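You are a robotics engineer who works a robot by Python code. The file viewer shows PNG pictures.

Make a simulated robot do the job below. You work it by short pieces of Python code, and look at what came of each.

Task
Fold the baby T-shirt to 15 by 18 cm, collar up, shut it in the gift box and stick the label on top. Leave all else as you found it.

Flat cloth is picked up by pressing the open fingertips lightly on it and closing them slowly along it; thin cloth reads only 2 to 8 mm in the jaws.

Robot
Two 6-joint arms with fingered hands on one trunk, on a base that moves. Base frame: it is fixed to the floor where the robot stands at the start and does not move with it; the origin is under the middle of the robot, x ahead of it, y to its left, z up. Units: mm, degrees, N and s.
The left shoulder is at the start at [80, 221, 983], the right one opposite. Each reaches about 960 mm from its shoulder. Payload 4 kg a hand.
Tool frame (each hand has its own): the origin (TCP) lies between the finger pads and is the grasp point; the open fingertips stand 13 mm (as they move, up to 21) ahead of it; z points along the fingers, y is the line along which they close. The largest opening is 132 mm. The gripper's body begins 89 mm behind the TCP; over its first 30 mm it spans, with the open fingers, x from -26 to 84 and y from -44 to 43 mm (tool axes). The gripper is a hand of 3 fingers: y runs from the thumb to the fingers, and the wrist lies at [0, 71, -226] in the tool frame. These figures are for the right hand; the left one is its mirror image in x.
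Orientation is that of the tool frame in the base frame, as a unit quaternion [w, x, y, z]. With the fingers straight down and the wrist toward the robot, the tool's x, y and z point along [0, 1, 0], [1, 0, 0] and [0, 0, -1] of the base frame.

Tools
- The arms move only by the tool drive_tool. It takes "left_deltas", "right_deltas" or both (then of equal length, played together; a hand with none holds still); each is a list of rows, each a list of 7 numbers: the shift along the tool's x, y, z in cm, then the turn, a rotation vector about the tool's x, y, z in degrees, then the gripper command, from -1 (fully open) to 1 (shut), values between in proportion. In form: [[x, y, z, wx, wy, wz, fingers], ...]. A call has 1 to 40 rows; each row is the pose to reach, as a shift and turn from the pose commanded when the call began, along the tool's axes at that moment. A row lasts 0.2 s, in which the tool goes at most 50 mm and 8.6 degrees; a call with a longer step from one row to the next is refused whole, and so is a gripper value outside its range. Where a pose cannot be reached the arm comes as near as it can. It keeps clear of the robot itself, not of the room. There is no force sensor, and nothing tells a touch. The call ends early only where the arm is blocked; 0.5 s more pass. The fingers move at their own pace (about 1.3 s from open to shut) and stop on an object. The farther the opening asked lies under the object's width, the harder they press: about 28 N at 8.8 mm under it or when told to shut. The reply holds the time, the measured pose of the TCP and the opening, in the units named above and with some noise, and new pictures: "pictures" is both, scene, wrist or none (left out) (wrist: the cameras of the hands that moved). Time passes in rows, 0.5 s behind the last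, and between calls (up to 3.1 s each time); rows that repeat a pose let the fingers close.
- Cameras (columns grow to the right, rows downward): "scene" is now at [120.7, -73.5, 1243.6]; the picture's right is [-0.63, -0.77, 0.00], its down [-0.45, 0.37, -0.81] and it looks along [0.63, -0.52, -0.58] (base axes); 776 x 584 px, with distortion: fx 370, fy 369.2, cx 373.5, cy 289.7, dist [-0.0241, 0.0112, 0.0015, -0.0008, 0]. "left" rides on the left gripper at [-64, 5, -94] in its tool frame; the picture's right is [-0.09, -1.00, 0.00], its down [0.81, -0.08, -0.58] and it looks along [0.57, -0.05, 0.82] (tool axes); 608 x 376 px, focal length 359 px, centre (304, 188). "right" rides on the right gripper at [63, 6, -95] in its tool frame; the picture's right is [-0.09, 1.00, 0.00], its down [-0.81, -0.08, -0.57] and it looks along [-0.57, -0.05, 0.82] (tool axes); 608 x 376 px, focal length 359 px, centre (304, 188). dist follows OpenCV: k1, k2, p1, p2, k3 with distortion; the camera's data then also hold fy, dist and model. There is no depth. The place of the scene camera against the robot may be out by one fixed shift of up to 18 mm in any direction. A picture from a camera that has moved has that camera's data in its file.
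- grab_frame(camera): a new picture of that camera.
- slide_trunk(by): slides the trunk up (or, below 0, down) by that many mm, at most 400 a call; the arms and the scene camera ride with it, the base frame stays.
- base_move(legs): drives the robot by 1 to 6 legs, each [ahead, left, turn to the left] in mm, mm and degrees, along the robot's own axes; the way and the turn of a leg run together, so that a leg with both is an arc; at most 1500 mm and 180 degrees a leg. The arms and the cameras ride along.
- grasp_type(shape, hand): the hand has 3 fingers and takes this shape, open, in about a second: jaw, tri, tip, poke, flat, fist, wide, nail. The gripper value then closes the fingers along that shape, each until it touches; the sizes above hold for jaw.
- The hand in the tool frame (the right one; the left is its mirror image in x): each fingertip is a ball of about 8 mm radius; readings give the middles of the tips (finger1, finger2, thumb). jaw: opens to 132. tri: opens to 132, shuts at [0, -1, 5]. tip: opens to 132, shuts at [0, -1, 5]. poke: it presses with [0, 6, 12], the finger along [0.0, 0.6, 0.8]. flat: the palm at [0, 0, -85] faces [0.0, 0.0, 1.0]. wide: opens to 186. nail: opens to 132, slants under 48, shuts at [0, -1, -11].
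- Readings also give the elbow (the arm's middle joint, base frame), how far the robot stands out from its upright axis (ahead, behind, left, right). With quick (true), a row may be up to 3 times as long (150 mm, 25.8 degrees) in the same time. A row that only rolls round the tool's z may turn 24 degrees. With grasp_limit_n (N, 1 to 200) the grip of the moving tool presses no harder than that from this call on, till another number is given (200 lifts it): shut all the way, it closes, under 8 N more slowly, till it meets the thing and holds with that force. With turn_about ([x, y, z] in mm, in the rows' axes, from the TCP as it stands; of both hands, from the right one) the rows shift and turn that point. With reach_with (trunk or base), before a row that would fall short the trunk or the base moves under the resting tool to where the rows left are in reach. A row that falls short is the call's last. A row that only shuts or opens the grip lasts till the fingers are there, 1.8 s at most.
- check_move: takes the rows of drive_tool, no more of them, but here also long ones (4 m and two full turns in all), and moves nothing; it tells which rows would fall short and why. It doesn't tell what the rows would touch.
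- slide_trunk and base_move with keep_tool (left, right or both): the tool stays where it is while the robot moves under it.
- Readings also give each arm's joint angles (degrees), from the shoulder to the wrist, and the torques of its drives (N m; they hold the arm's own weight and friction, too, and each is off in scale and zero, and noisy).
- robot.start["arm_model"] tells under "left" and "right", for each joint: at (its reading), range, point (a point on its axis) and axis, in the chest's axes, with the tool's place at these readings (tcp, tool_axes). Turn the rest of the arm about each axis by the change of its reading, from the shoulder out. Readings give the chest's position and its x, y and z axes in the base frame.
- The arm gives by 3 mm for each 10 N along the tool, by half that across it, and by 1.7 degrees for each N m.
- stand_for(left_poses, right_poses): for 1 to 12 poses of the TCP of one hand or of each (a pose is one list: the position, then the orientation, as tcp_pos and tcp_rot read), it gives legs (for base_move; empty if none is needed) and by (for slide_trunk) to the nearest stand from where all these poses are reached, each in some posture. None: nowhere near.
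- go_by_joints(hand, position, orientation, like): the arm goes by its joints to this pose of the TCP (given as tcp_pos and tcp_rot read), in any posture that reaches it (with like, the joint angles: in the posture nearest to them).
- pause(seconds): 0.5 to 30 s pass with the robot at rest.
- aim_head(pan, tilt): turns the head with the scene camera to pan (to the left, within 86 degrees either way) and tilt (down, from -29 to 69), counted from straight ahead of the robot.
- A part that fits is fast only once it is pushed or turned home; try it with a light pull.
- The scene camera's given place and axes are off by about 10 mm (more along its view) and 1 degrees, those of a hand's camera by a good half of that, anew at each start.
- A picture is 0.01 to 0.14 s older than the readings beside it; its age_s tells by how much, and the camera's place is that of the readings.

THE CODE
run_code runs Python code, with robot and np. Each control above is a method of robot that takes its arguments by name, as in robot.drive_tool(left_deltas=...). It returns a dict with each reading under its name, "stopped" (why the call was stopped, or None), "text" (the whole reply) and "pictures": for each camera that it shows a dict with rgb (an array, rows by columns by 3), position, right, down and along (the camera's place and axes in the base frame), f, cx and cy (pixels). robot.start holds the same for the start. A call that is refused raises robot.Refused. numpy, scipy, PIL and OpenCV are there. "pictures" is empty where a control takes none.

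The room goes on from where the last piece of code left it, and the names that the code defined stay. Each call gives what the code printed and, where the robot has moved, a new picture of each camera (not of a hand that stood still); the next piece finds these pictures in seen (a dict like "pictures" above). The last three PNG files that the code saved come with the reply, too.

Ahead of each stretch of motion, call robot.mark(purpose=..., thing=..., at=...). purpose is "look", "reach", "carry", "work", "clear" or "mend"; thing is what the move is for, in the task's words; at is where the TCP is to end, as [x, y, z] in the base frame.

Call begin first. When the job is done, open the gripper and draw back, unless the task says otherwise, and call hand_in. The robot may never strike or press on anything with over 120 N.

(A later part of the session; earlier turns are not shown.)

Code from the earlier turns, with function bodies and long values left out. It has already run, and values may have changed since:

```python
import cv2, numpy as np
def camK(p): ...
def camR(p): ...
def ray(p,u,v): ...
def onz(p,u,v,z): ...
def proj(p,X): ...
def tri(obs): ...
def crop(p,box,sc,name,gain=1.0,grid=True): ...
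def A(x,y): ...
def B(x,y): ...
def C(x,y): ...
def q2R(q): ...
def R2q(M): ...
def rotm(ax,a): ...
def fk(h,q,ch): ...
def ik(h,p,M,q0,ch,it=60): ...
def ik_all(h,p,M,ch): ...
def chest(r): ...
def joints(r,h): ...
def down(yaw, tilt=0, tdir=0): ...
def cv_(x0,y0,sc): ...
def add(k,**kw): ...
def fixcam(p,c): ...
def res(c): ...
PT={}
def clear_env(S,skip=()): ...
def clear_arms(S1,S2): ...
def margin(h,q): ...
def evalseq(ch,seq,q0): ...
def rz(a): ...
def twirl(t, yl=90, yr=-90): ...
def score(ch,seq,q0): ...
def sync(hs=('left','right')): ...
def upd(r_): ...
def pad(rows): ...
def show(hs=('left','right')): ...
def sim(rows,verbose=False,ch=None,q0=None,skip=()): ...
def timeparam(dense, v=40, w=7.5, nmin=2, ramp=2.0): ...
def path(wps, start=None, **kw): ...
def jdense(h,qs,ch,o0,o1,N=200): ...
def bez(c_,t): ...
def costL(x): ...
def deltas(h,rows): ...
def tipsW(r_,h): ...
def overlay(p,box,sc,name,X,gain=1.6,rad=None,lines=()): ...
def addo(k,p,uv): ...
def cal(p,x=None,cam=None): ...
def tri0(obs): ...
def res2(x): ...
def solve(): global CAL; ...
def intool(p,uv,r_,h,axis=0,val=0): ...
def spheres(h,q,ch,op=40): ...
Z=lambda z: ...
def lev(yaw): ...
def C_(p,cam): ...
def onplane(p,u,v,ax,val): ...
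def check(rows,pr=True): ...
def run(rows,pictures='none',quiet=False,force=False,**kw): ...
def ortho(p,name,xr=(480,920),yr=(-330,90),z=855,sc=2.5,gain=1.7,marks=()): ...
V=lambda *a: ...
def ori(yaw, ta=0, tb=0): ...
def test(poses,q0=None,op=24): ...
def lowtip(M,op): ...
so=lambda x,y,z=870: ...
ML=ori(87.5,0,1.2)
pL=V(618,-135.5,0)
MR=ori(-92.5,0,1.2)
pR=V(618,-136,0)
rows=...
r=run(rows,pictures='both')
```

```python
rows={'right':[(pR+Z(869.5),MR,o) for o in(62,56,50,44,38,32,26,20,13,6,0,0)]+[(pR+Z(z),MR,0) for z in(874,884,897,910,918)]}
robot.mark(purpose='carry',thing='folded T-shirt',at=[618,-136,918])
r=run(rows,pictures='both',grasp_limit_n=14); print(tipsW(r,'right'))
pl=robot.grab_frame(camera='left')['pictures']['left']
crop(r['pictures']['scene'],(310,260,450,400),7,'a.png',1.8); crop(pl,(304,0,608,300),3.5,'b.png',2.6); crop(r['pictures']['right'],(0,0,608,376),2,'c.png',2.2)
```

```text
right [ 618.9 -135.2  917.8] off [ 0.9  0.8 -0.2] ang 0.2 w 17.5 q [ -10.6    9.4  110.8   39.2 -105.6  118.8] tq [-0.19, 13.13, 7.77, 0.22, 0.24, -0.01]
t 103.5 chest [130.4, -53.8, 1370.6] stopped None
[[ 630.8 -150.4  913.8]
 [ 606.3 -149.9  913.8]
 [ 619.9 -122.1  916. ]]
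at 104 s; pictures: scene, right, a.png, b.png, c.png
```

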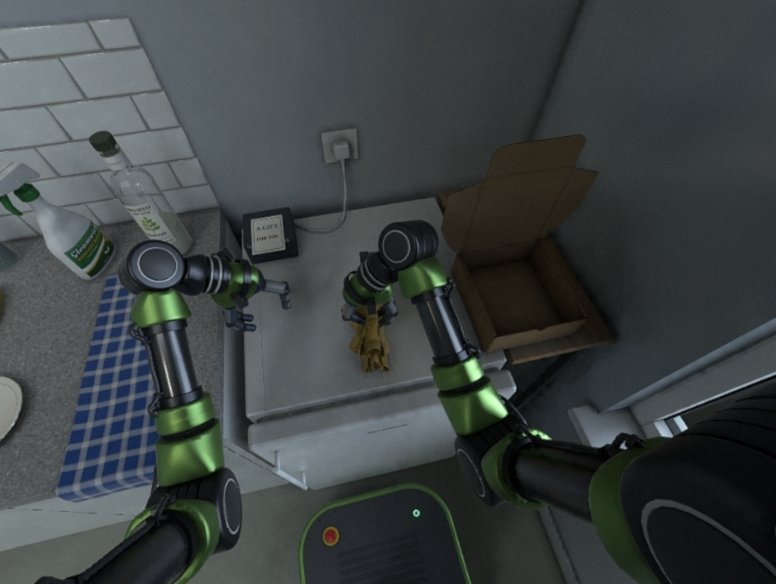

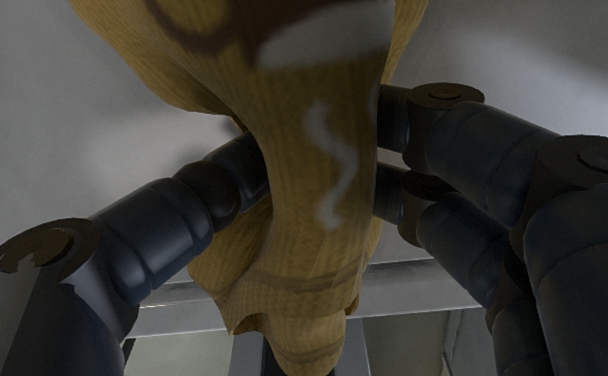

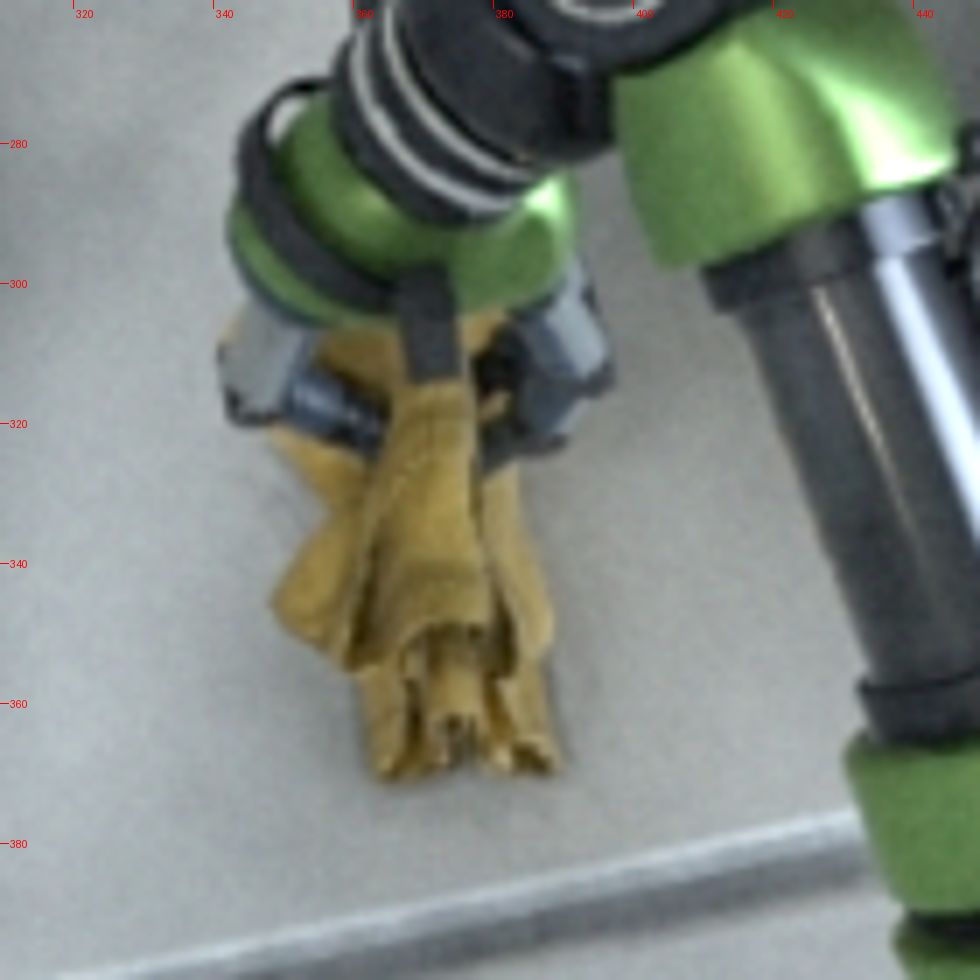

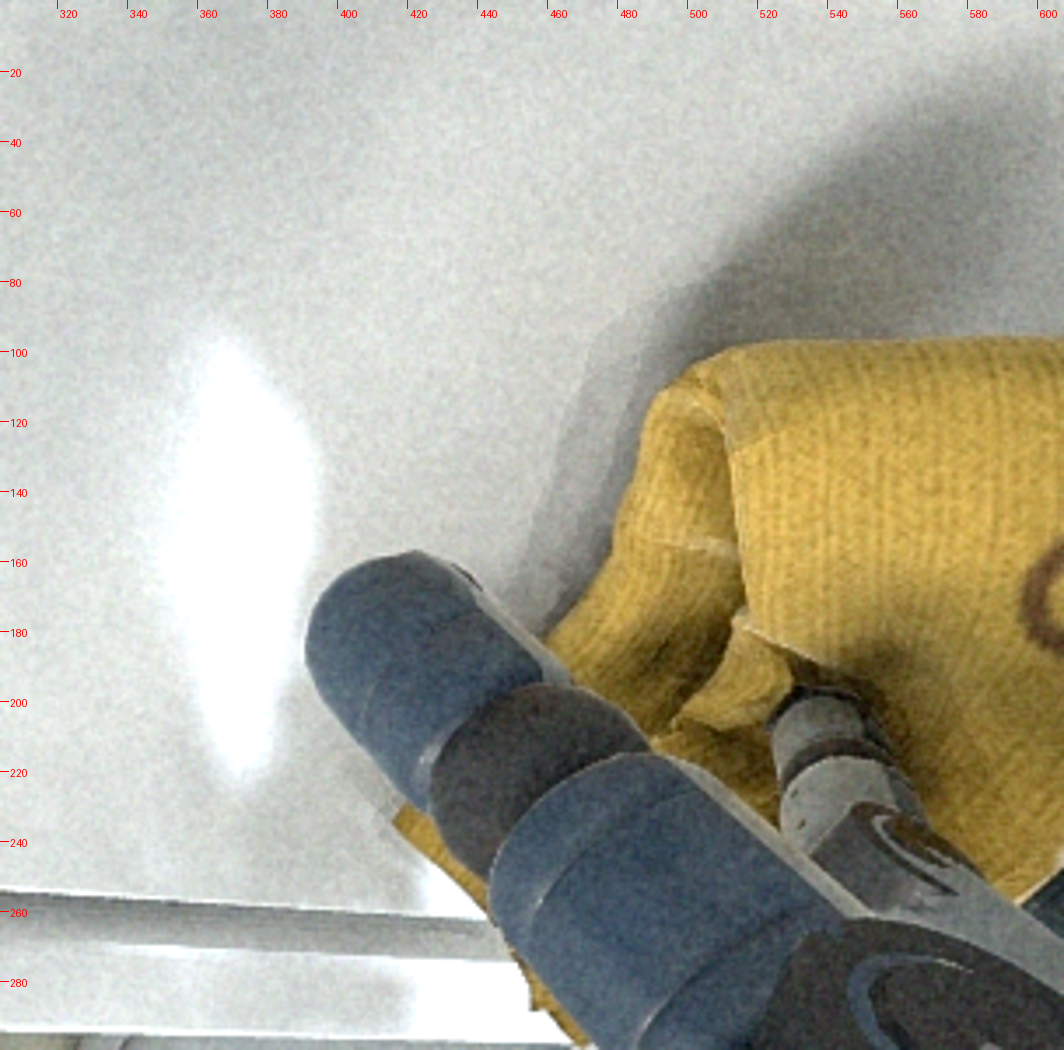

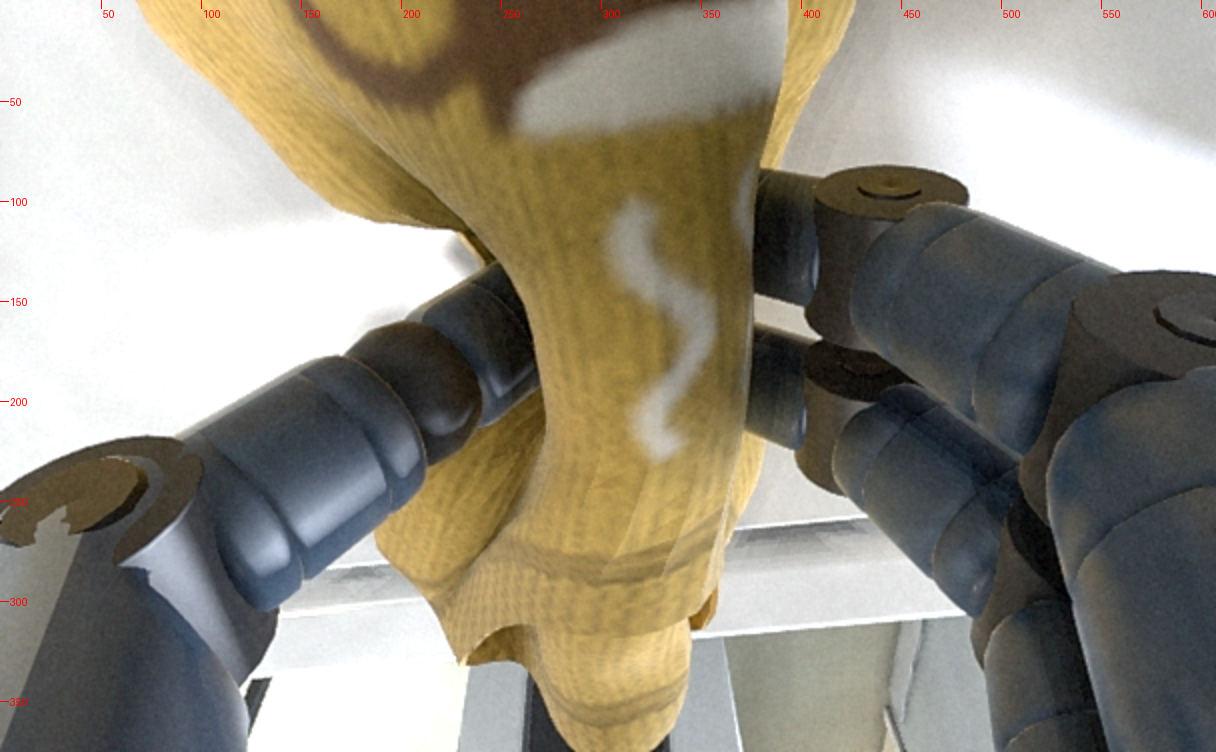

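```python
pl['cam']='left'; S_,L_=cal(r['pictures']['scene']),cal(pl); T=cv_(310,260,7); U=cv_(304,0,3.5)
print('hemL',tri([(S_,*T(380,778)),(L_,*U(393,822))]))
print('shL',tri([(S_,*T(272,603)),(L_,*U(672,725))]))
for z in(855,870,885,900): print(z,onz(S_,*T(380,778),z),onz(S_,*T(460,715),z),onz(S_,*T(455,628),z),onz(L_,*U(393,822),z),onz(L_,*U(655,400),z),onz(L_,*U(545,638),z))
crop(pl,(380,60,608,376),4,'b.png',2.6)
```

```text
hemL (array([ 537.9, -100.4,  854.3]), [array([-0.2,  0.3]), array([ 0.9, -0.2])])
shL (array([596.8, -90.7, 896.4]), [array([ 3.9, -7.5]), array([-26.9,   6.6])])
855 [ 538.1 -100.9  855. ] [ 552.  -128.6  855. ] [ 580.1 -133.6  855. ] [538.3 -98.9 855. ] [ 655.4 -101.4  855. ] [ 597. -110.  855.]
870 [ 532.4 -100.2  870. ] [ 546.  -127.4  870. ] [ 573.5 -132.3  870. ] [551.2 -84.5 870. ] [659.7 -86.8 870. ] [605.6 -94.7 870. ]
885 [526.6 -99.5 885. ] [ 540.  -126.1  885. ] [ 566.9 -130.9  885. ] [564.1 -70.  885. ] [664.  -72.1 885. ] [614.2 -79.4 885. ]
900 [520.9 -98.9 900. ] [ 533.9 -124.9  900. ] [ 560.3 -129.6  900. ] [577.  -55.6 900. ] [668.4 -57.5 900. ] [622.8 -64.2 900. ]
at 104 s; pictures: b.png
```

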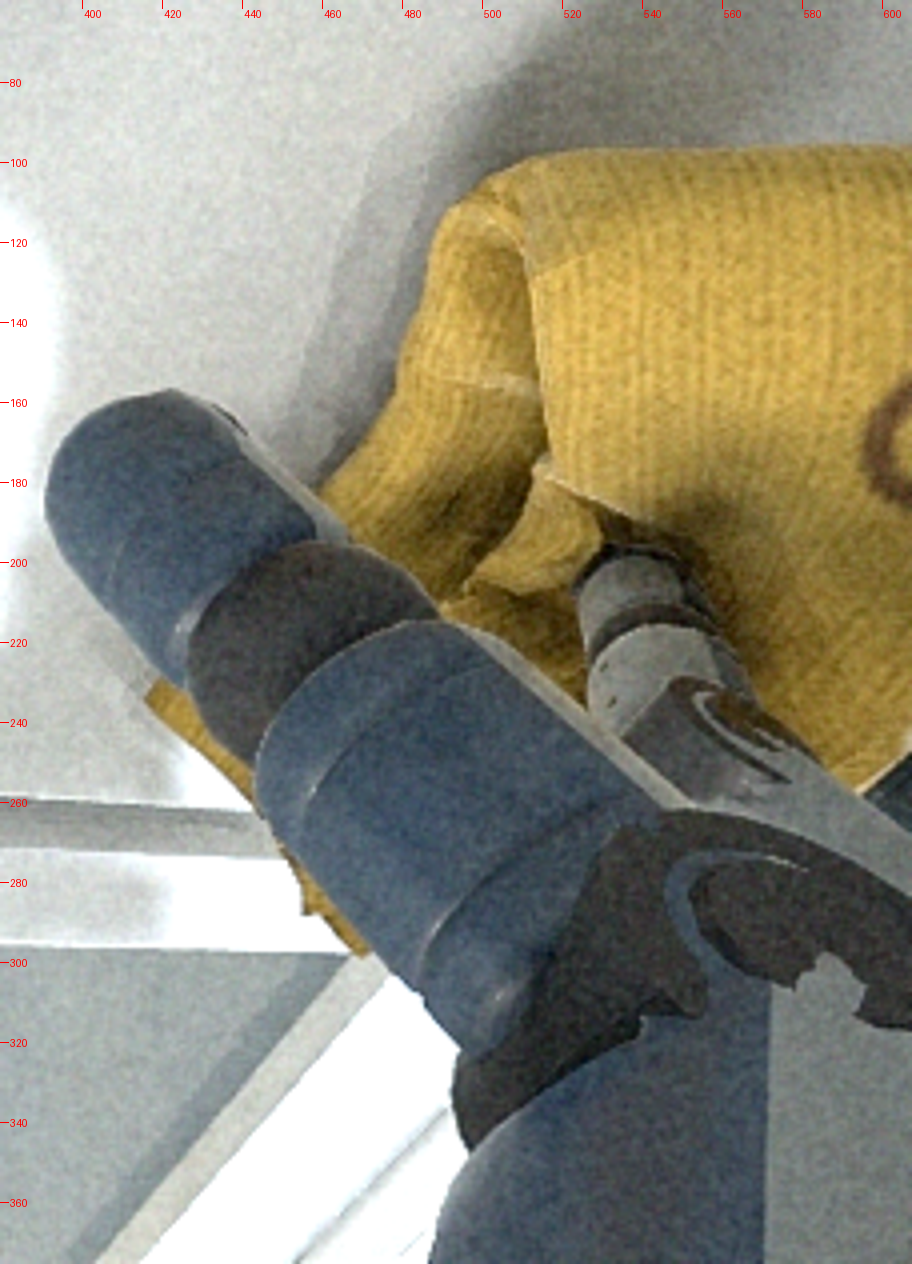

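```python
r=run({'right':[(pR+Z(z),MR,0) for z in(926,938,948)]},pictures='both')
pl=robot.grab_frame(camera='left')['pictures']['left']; pl['cam']='left'
crop(r['pictures']['scene'],(310,260,450,400),7,'a.png',1.8); crop(pl,(380,60,608,376),4,'b.png',2.6)
```

```text
right [ 618.4 -135.5  947.6] off [ 0.4  0.5 -0.4] ang 0.2 w 17.5 q [ -10.6   11.4  113.7   40.2 -109.4  122. ] tq [-0.5, 13.49, 7.3, 0.23, 0.2, 0.11]
t 104.8 chest [130.4, -53.8, 1370.6] stopped None
at 105 s; pictures: scene, right, a.png, b.png
```

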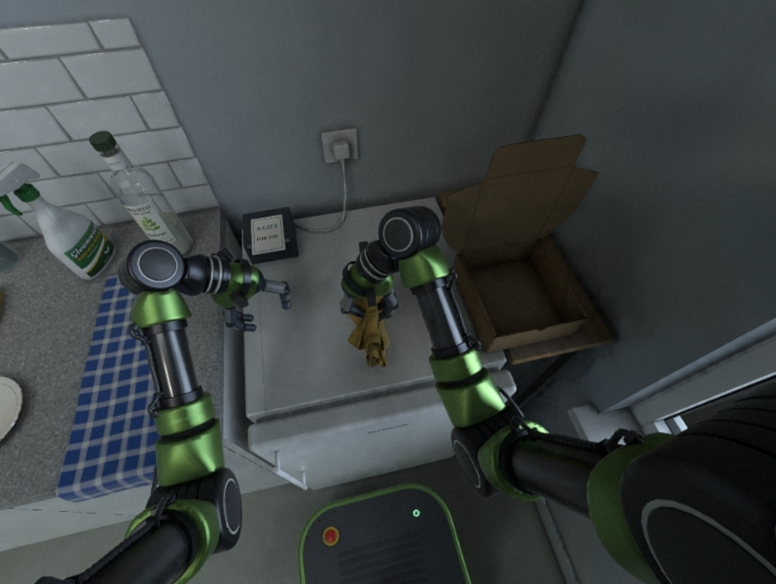

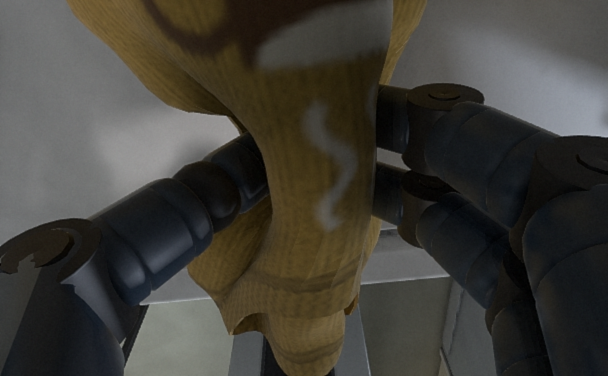

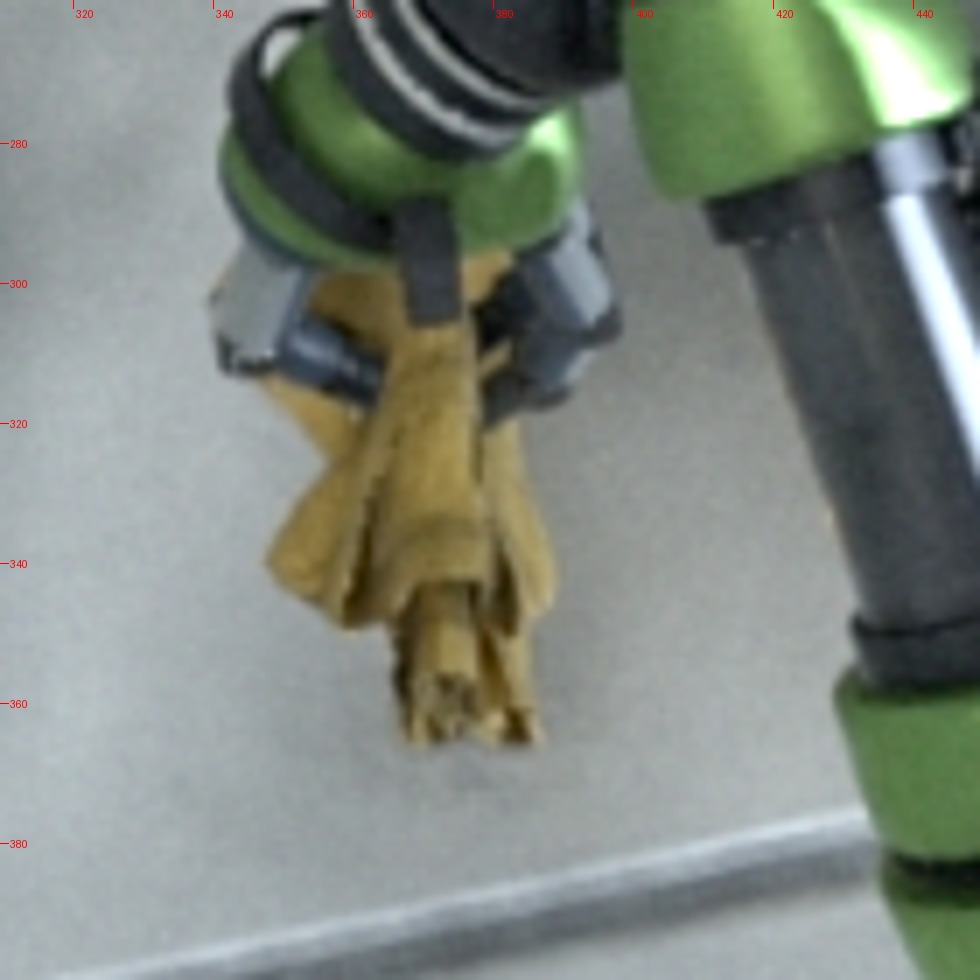

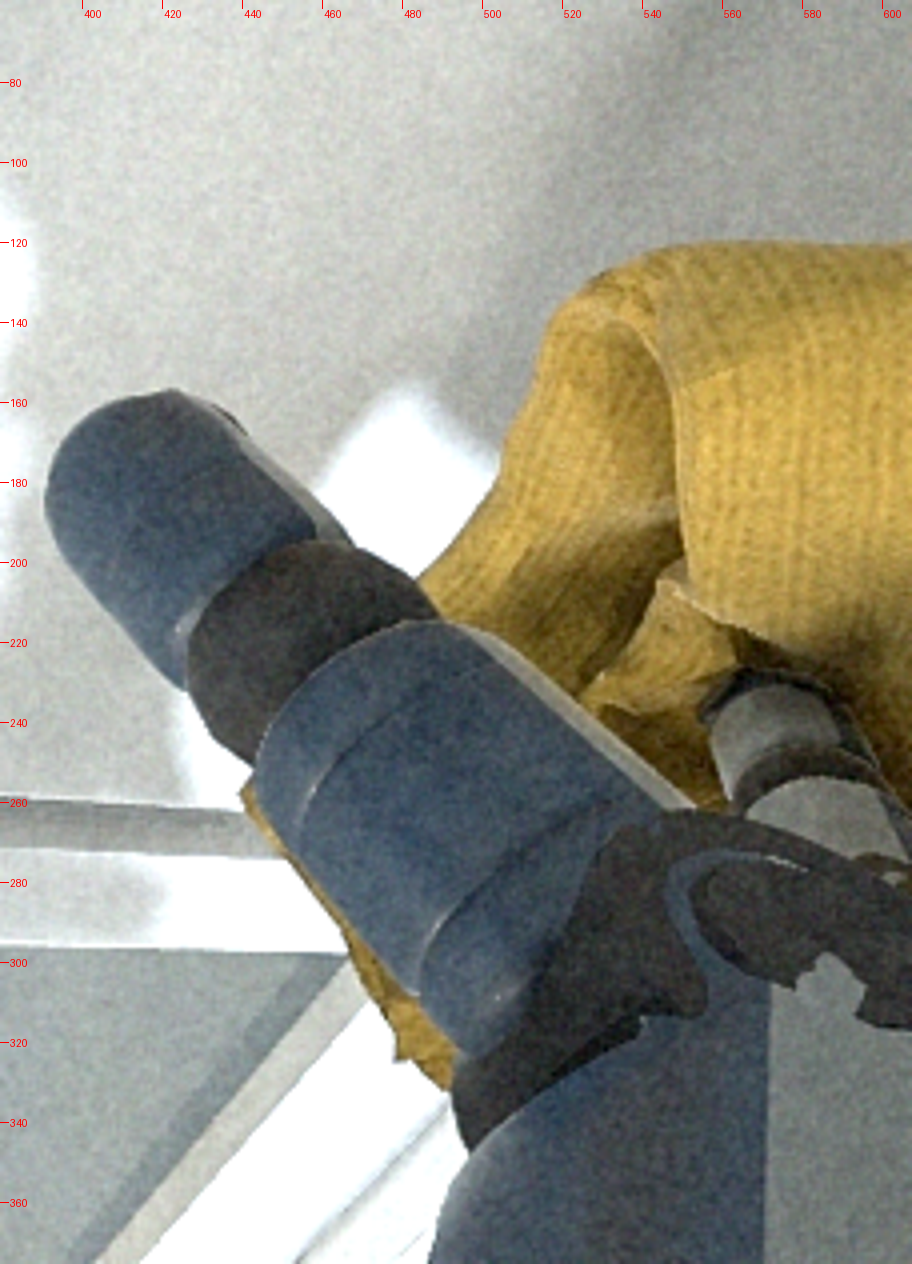

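```python
robot.mark(purpose='carry',thing='folded T-shirt',at=[618,-136,1078])
upd(robot.slide_trunk(by=130))
robot.mark(purpose='carry',thing='folded T-shirt',at=[606,-341,1078])
r=upd(robot.base_move(legs=[[-12,-205,0]])); sync(); show(); print(r['robot x, y, heading'],r['stands out'],r['chest axes'])
PK={c:robot.grab_frame(camera=c)['pictures'][c] for c in('scene','left','right')}
for c in PK: PK[c]['cam']=c
BOXL=lambda:[[PT['box_fl_bot'],PT['box_fl_top'],PT['box_fr_top'],PT['hingeR'],PT['lid_tr'],PT['lid_tl'],PT['hingeL'],PT['box_fl_top']],[PT['wingL'],PT['wingL2']],[PT['box_fl_bot'],PT['box_bl_bot']]]
overlay(cal(PK['scene']),(130,100,560,480),3,'a.png',[PT['lab_fl'],PT['lab_fr'],PT['fridge_br'],PT['wingR'],*tipsW(r,'left')],lines=BOXL(),gain=1.8)
```

```text
left [ 641.8 -154.  1097.7] off [0. 0. 0.] ang 0.0 w 59.7 q [   1.4   12.8  111.5   53.4 -104.5  122.5] tq [0.44, 12.04, 6.91, 0.4, 0.39, -0.01]
right [ 604.5 -351.4 1077.6] off [0. 0. 0.] ang 0.0 w 17.5 q [ -10.5   11.3  113.7   40.2 -109.4  122. ] tq [-0.68, 12.76, 7.18, 0.22, 0.38, 0.06]
t 109.2 chest [117.2, -265.7, 1500.9] stopped None
[114.4, -266.6, -0.8] [610.0, 290.0, 290.0, 310.0] [[0.9999, -0.0127, -0.0023], [0.0127, 0.9999, 0.0014], [0.0023, -0.0014, 1.0]]
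at 110 s; pictures: scene, right, left, a.png
```

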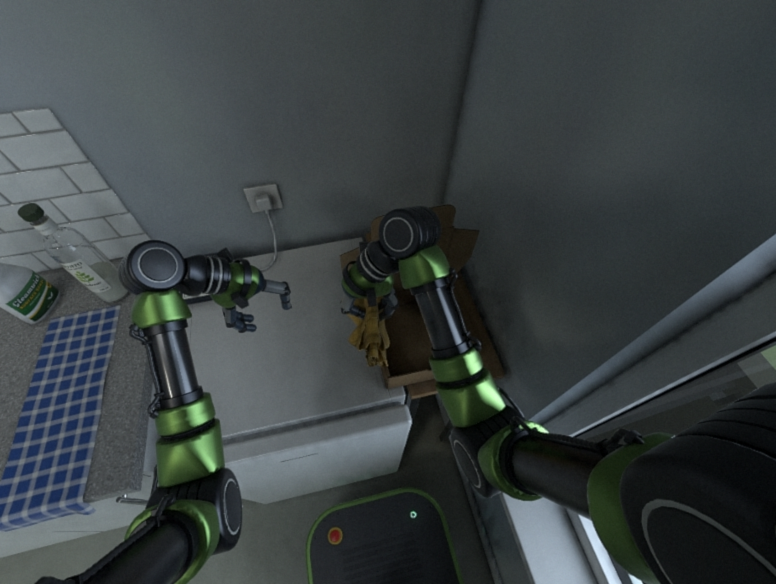

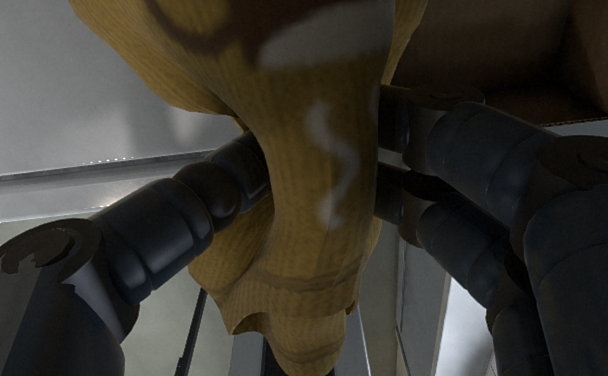

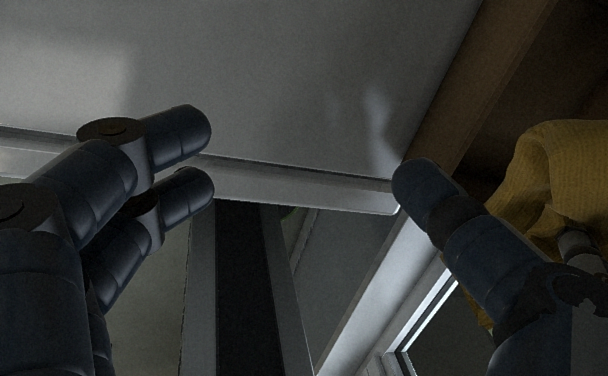

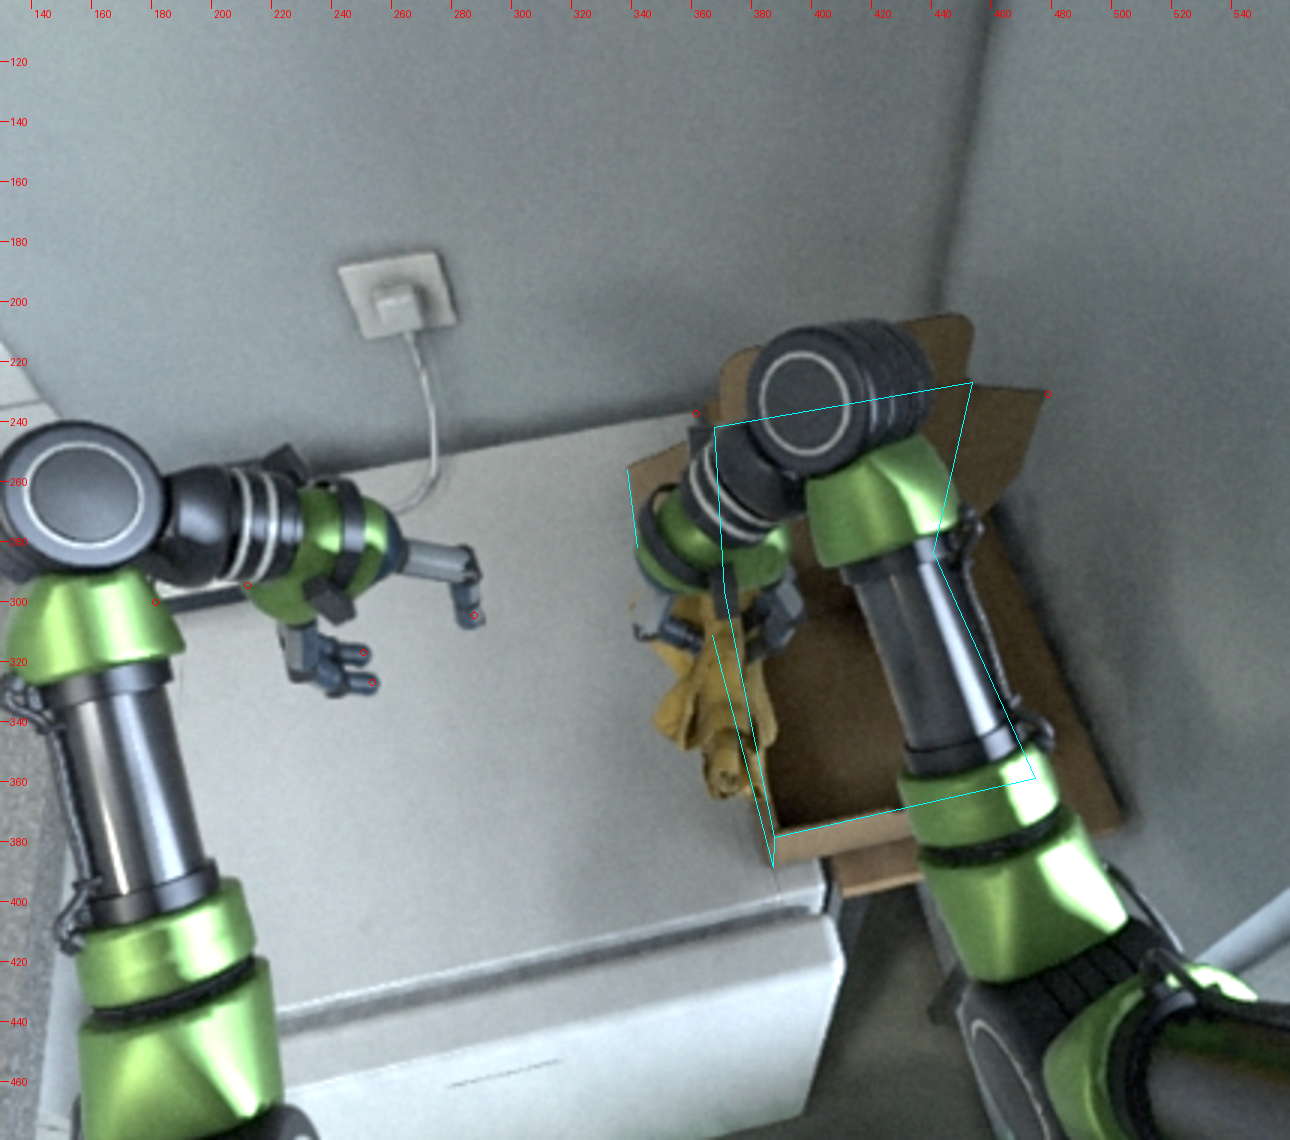

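```python
MR=ori(-90.4,2,1.2)
rows=path({'right':[((615,-430,1035),ori(-92,3,-3),0),((626,-466,990),MR,0),((628,-467.5,932),MR,0)]},v=28,ramp=2)
sim(rows,skip=('boxL',))
robot.mark(purpose='carry',thing='folded T-shirt',at=[628,-467,932])
r=run(rows,pictures='both')
crop(r['pictures']['scene'],(340,250,510,410),6,'a.png',2.2); crop(r['pictures']['right'],(0,0,608,376),2,'c.png',2.5)
```

```text
n 10 {'err': (np.float64(0.0), 9, 'right'), 'arms': ((96, 'finger-finger'), 0), 'right': ((18, 'cam-lid'), 7), 'right_m': (5.7, 0)} {'right': [6.0, 7.0, 93.0, 39.0, -100.0, 91.0]}
right [ 628.5 -466.2  932.7] off [0.5 1.3 0.7] ang 0.2 w 17.3 q [   5.4    7.5   93.4   39.4 -100.5   91. ] tq [-0.76, 11.9, 7.93, 0.25, 0.19, -0.04]
t 112.2 chest [117.4, -263.8, 1500.9] stopped None
at 112 s; pictures: scene, right, a.png, c.png
```

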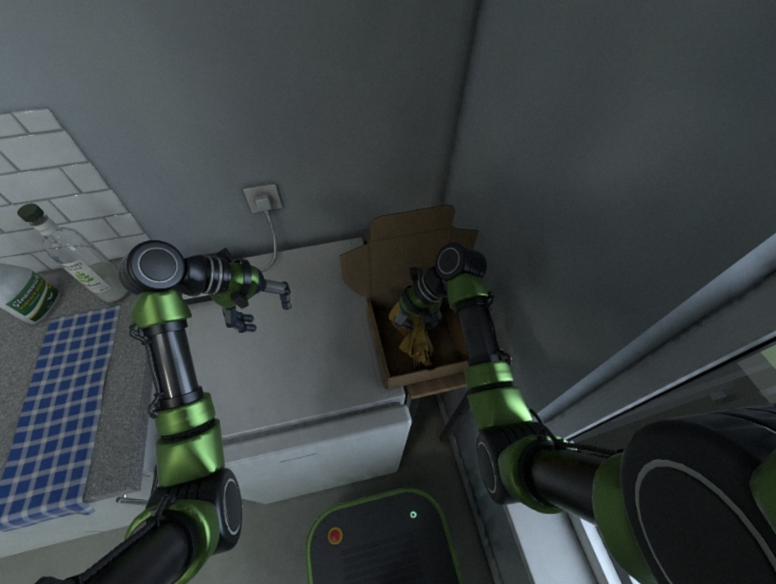

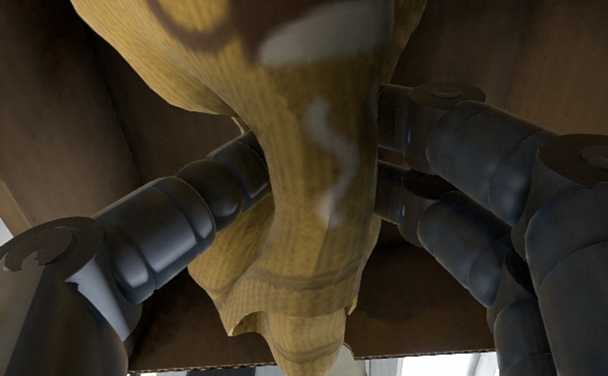

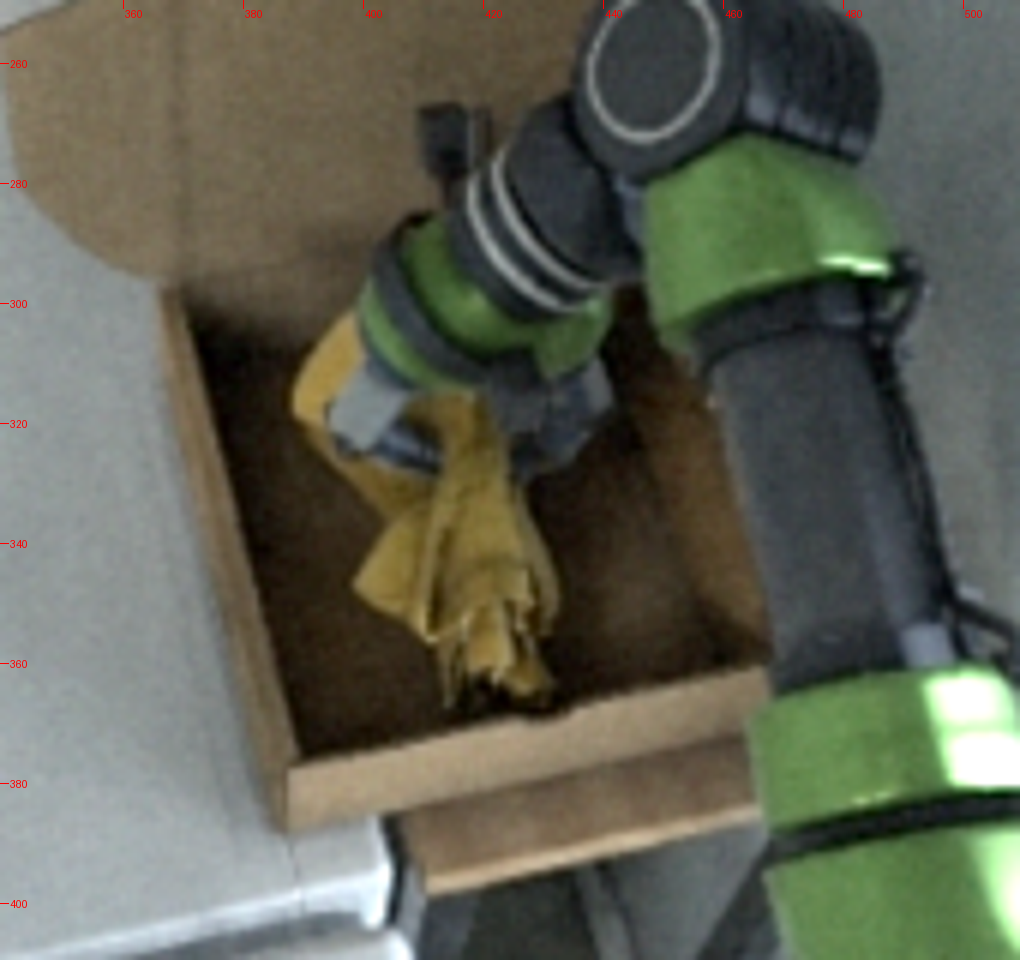

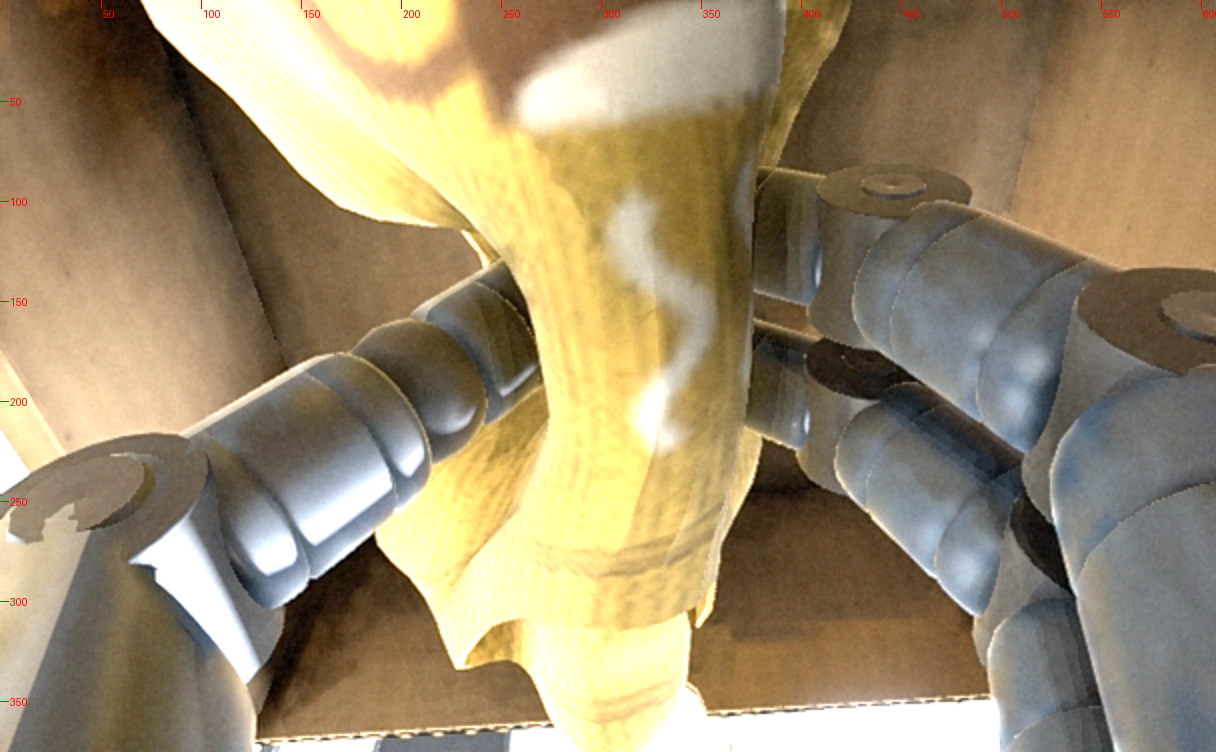

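```python
seq=[(635,928),(626,925),(617,922),(626,919),(636,916),(626,913),(617,910),(626,907),(636,904),(626,901),(617,898)]
robot.mark(purpose='carry',thing='folded T-shirt',at=[630,-467,876])
r=run({'right':[(V(x,-467.5,z),MR,0) for x,z in seq]},pictures='both')
crop(r['pictures']['scene'],(340,250,510,410),6,'a.png',2.4); crop(r['pictures']['right'],(0,0,608,376),2,'c.png',1.6)
```

```text
right [ 617.1 -466.1  898.8] off [0.1 1.4 0.8] ang 0.1 w 17.3 q [  5.6   5.5  90.2  38.9 -96.6  87.6] tq [-0.51, 11.09, 8.24, 0.23, -0.05, 0.06]
t 115.9 chest [117.6, -263.8, 1500.8] stopped None
at 116 s; pictures: scene, right, a.png, c.png
```

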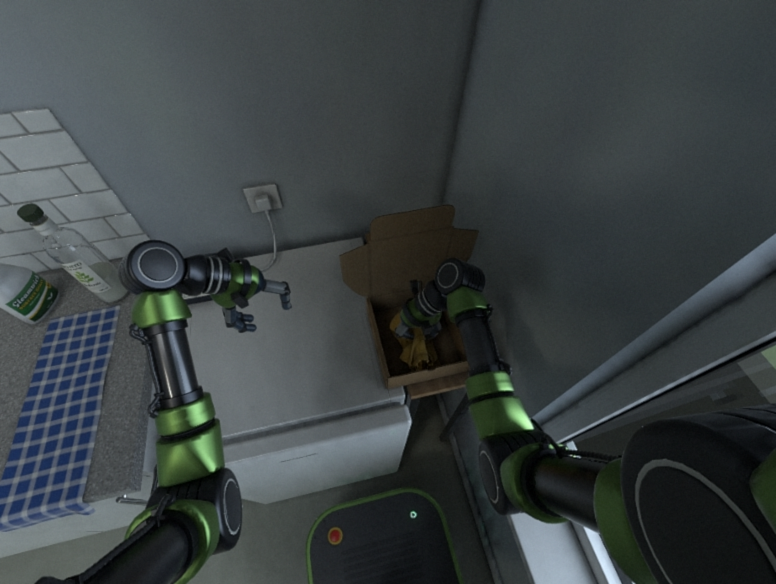

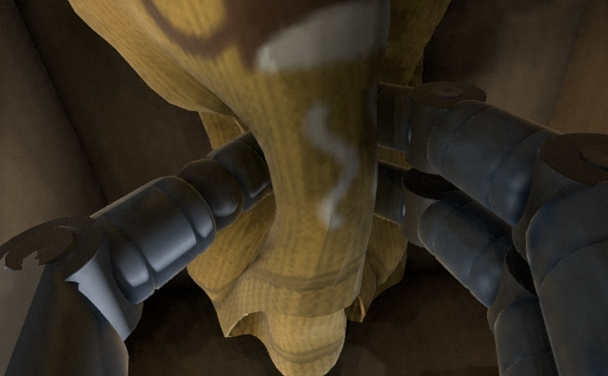

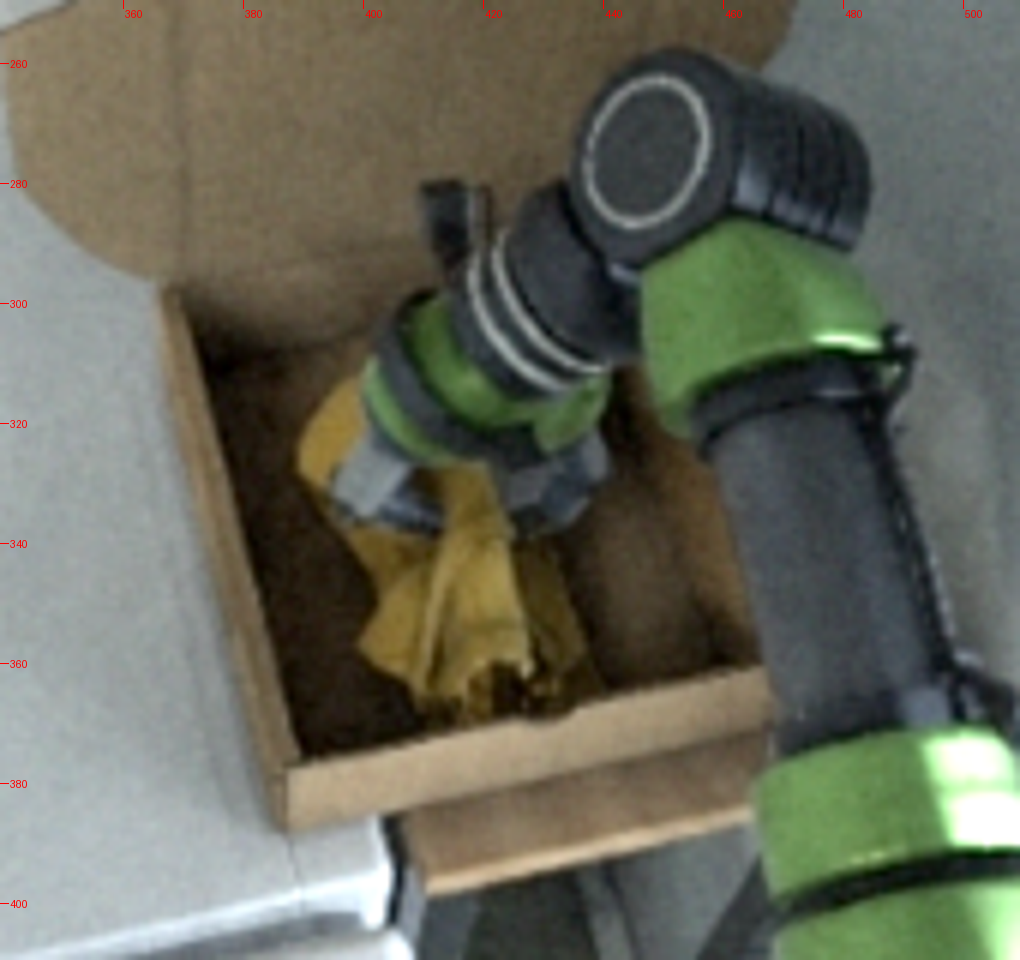

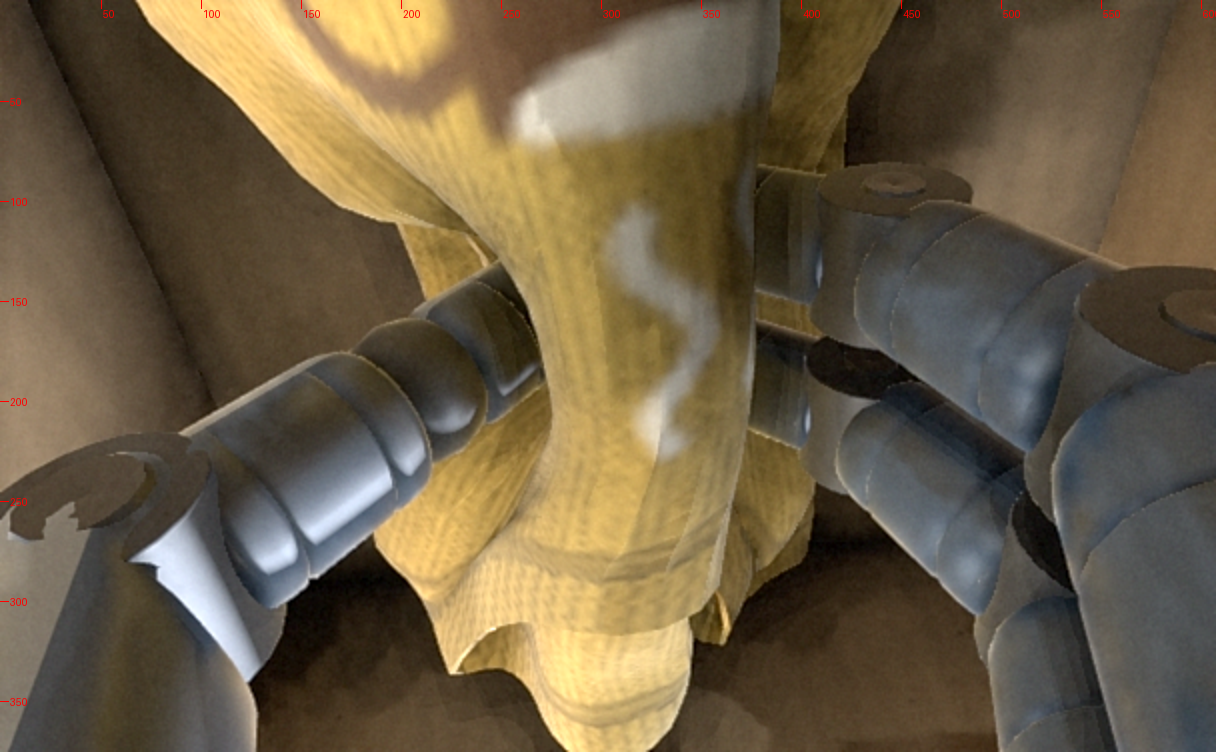

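```python
seq=[(626,895),(636,892),(628,889),(620,886),(627,883),(633,879),(632,875),(632,872.5)]
r=run({'right':[(V(x,-467.5,z),MR,0) for x,z in seq]},pictures='wrist')
robot.mark(purpose='work',thing='folded T-shirt',at=[632,-467,873])
r=run({'right':[(V(632,-467.5,873),MR,o) for o in(18,24,30,36,42,48,54,60,66,72)]},pictures='both')
crop(r['pictures']['scene'],(340,250,510,410),6,'a.png',2.4); crop(r['pictures']['right'],(0,0,608,376),2,'c.png',1.6)
```

```text
right [ 632.4 -466.2  875.7] off [0.4 1.3 3.2] ang 0.1 w 17.3 q [  5.4   8.2  82.8  38.7 -92.8  84.9] tq [-0.59, 11.0, 5.83, 0.04, 0.12, -0.03]
t 117.7 chest [116.3, -263.6, 1501.0] stopped None
right [ 632.3 -466.6  874.1] off [0.3 0.9 1.1] ang 0.2 w 56.3 q [  5.4   8.2  82.7  38.6 -92.7  84.8] tq [-0.68, 11.51, 7.1, 0.18, 0.02, 0.02]
t 122.0 chest [117.0, -263.8, 1500.9] stopped None
at 122 s; pictures: scene, right, a.png, c.png
```

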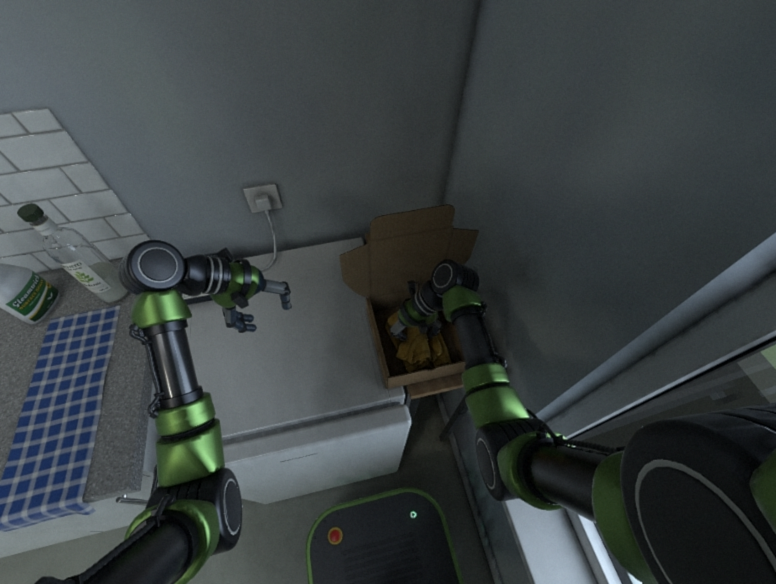

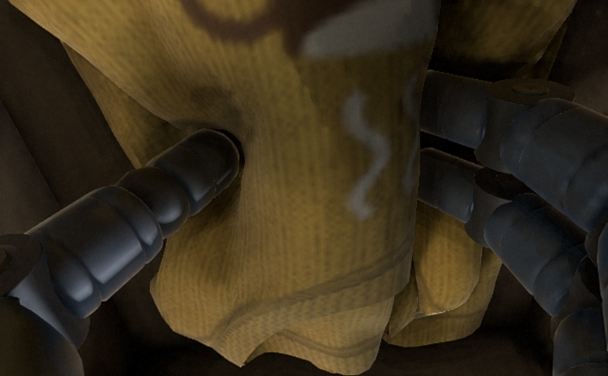

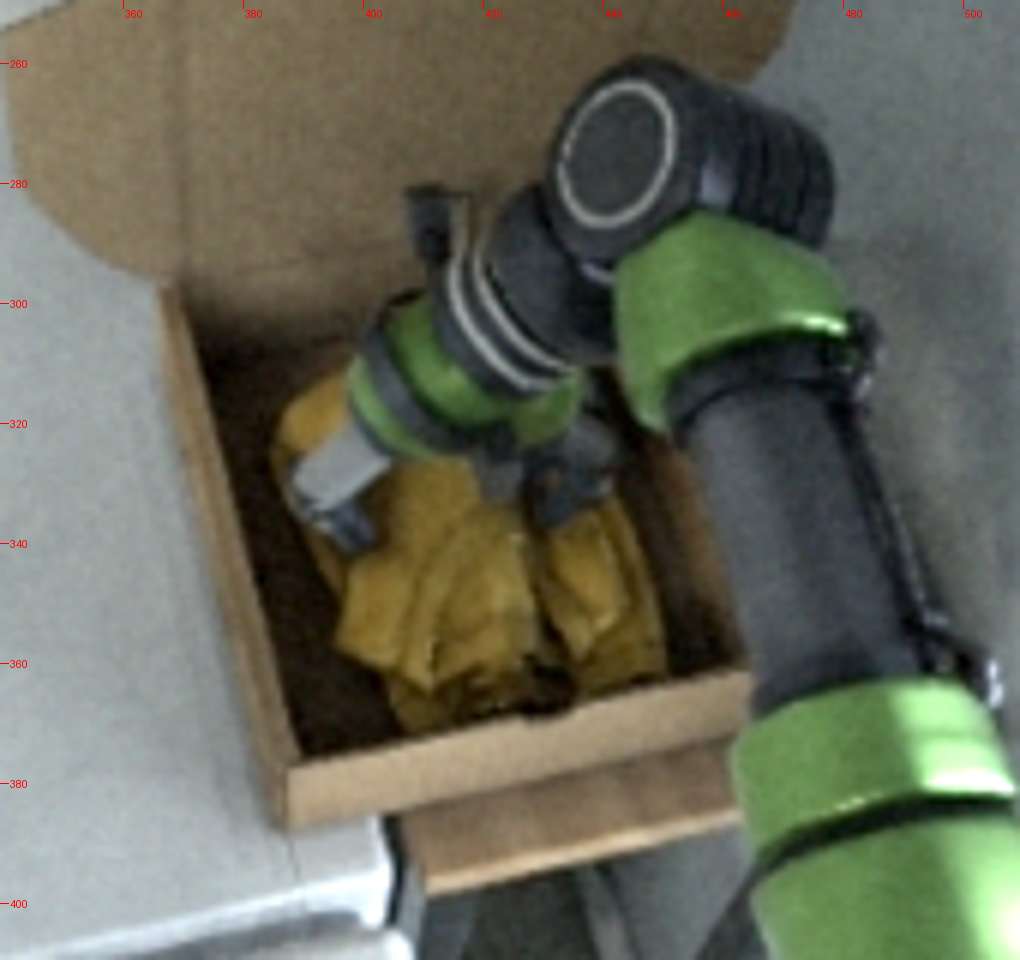

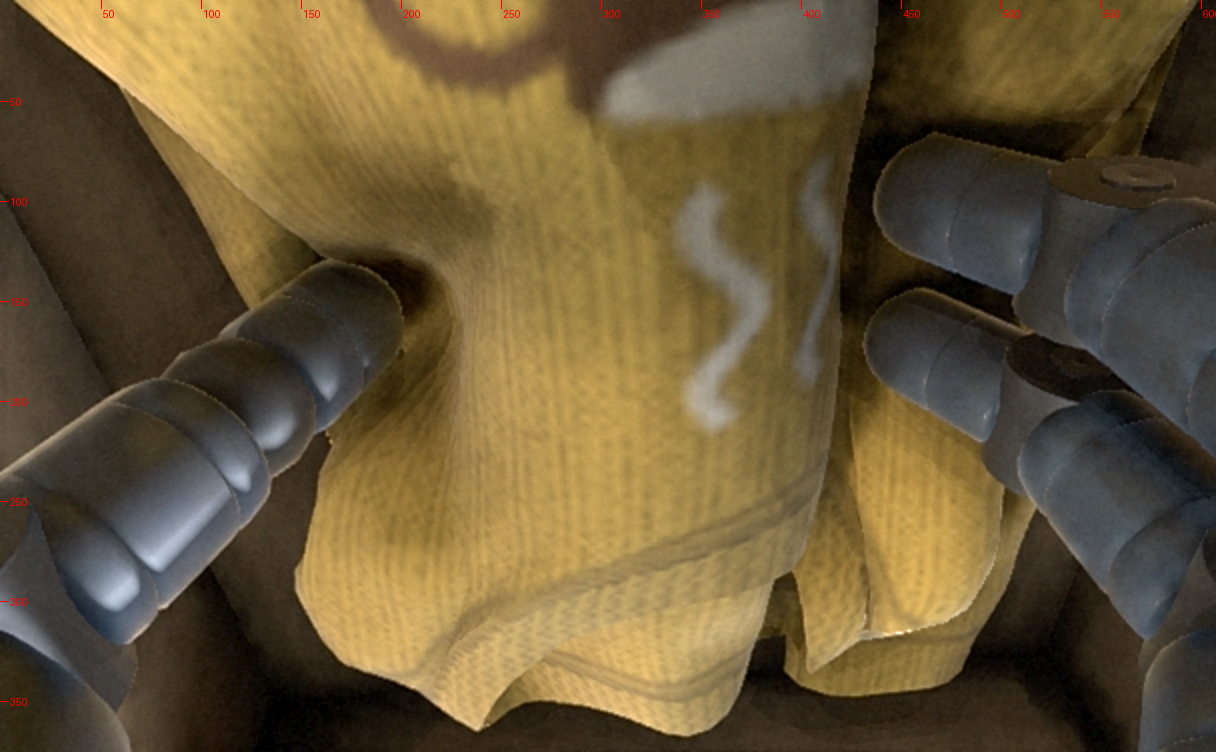

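```python
def snap(cams=('scene','left','right')):
    o={}
    for c in cams:
        g=robot.grab_frame(camera=c); o[c]=g['pictures'][c]; o[c]['cam']=c
    return o,g
PL,g=snap(); print({k:v for k,v in g.items() if k not in('pictures','text')})
ortho(PL['scene'],'a.png',z=868,xr=(490,760),yr=(-590,-340),sc=4,gain=2.8); crop(PL['right'],(0,0,608,376),2,'c.png',1.6)
```

```text
{'stopped': None, 'taken': ''}
at 122 s; pictures: a.png, c.png
```

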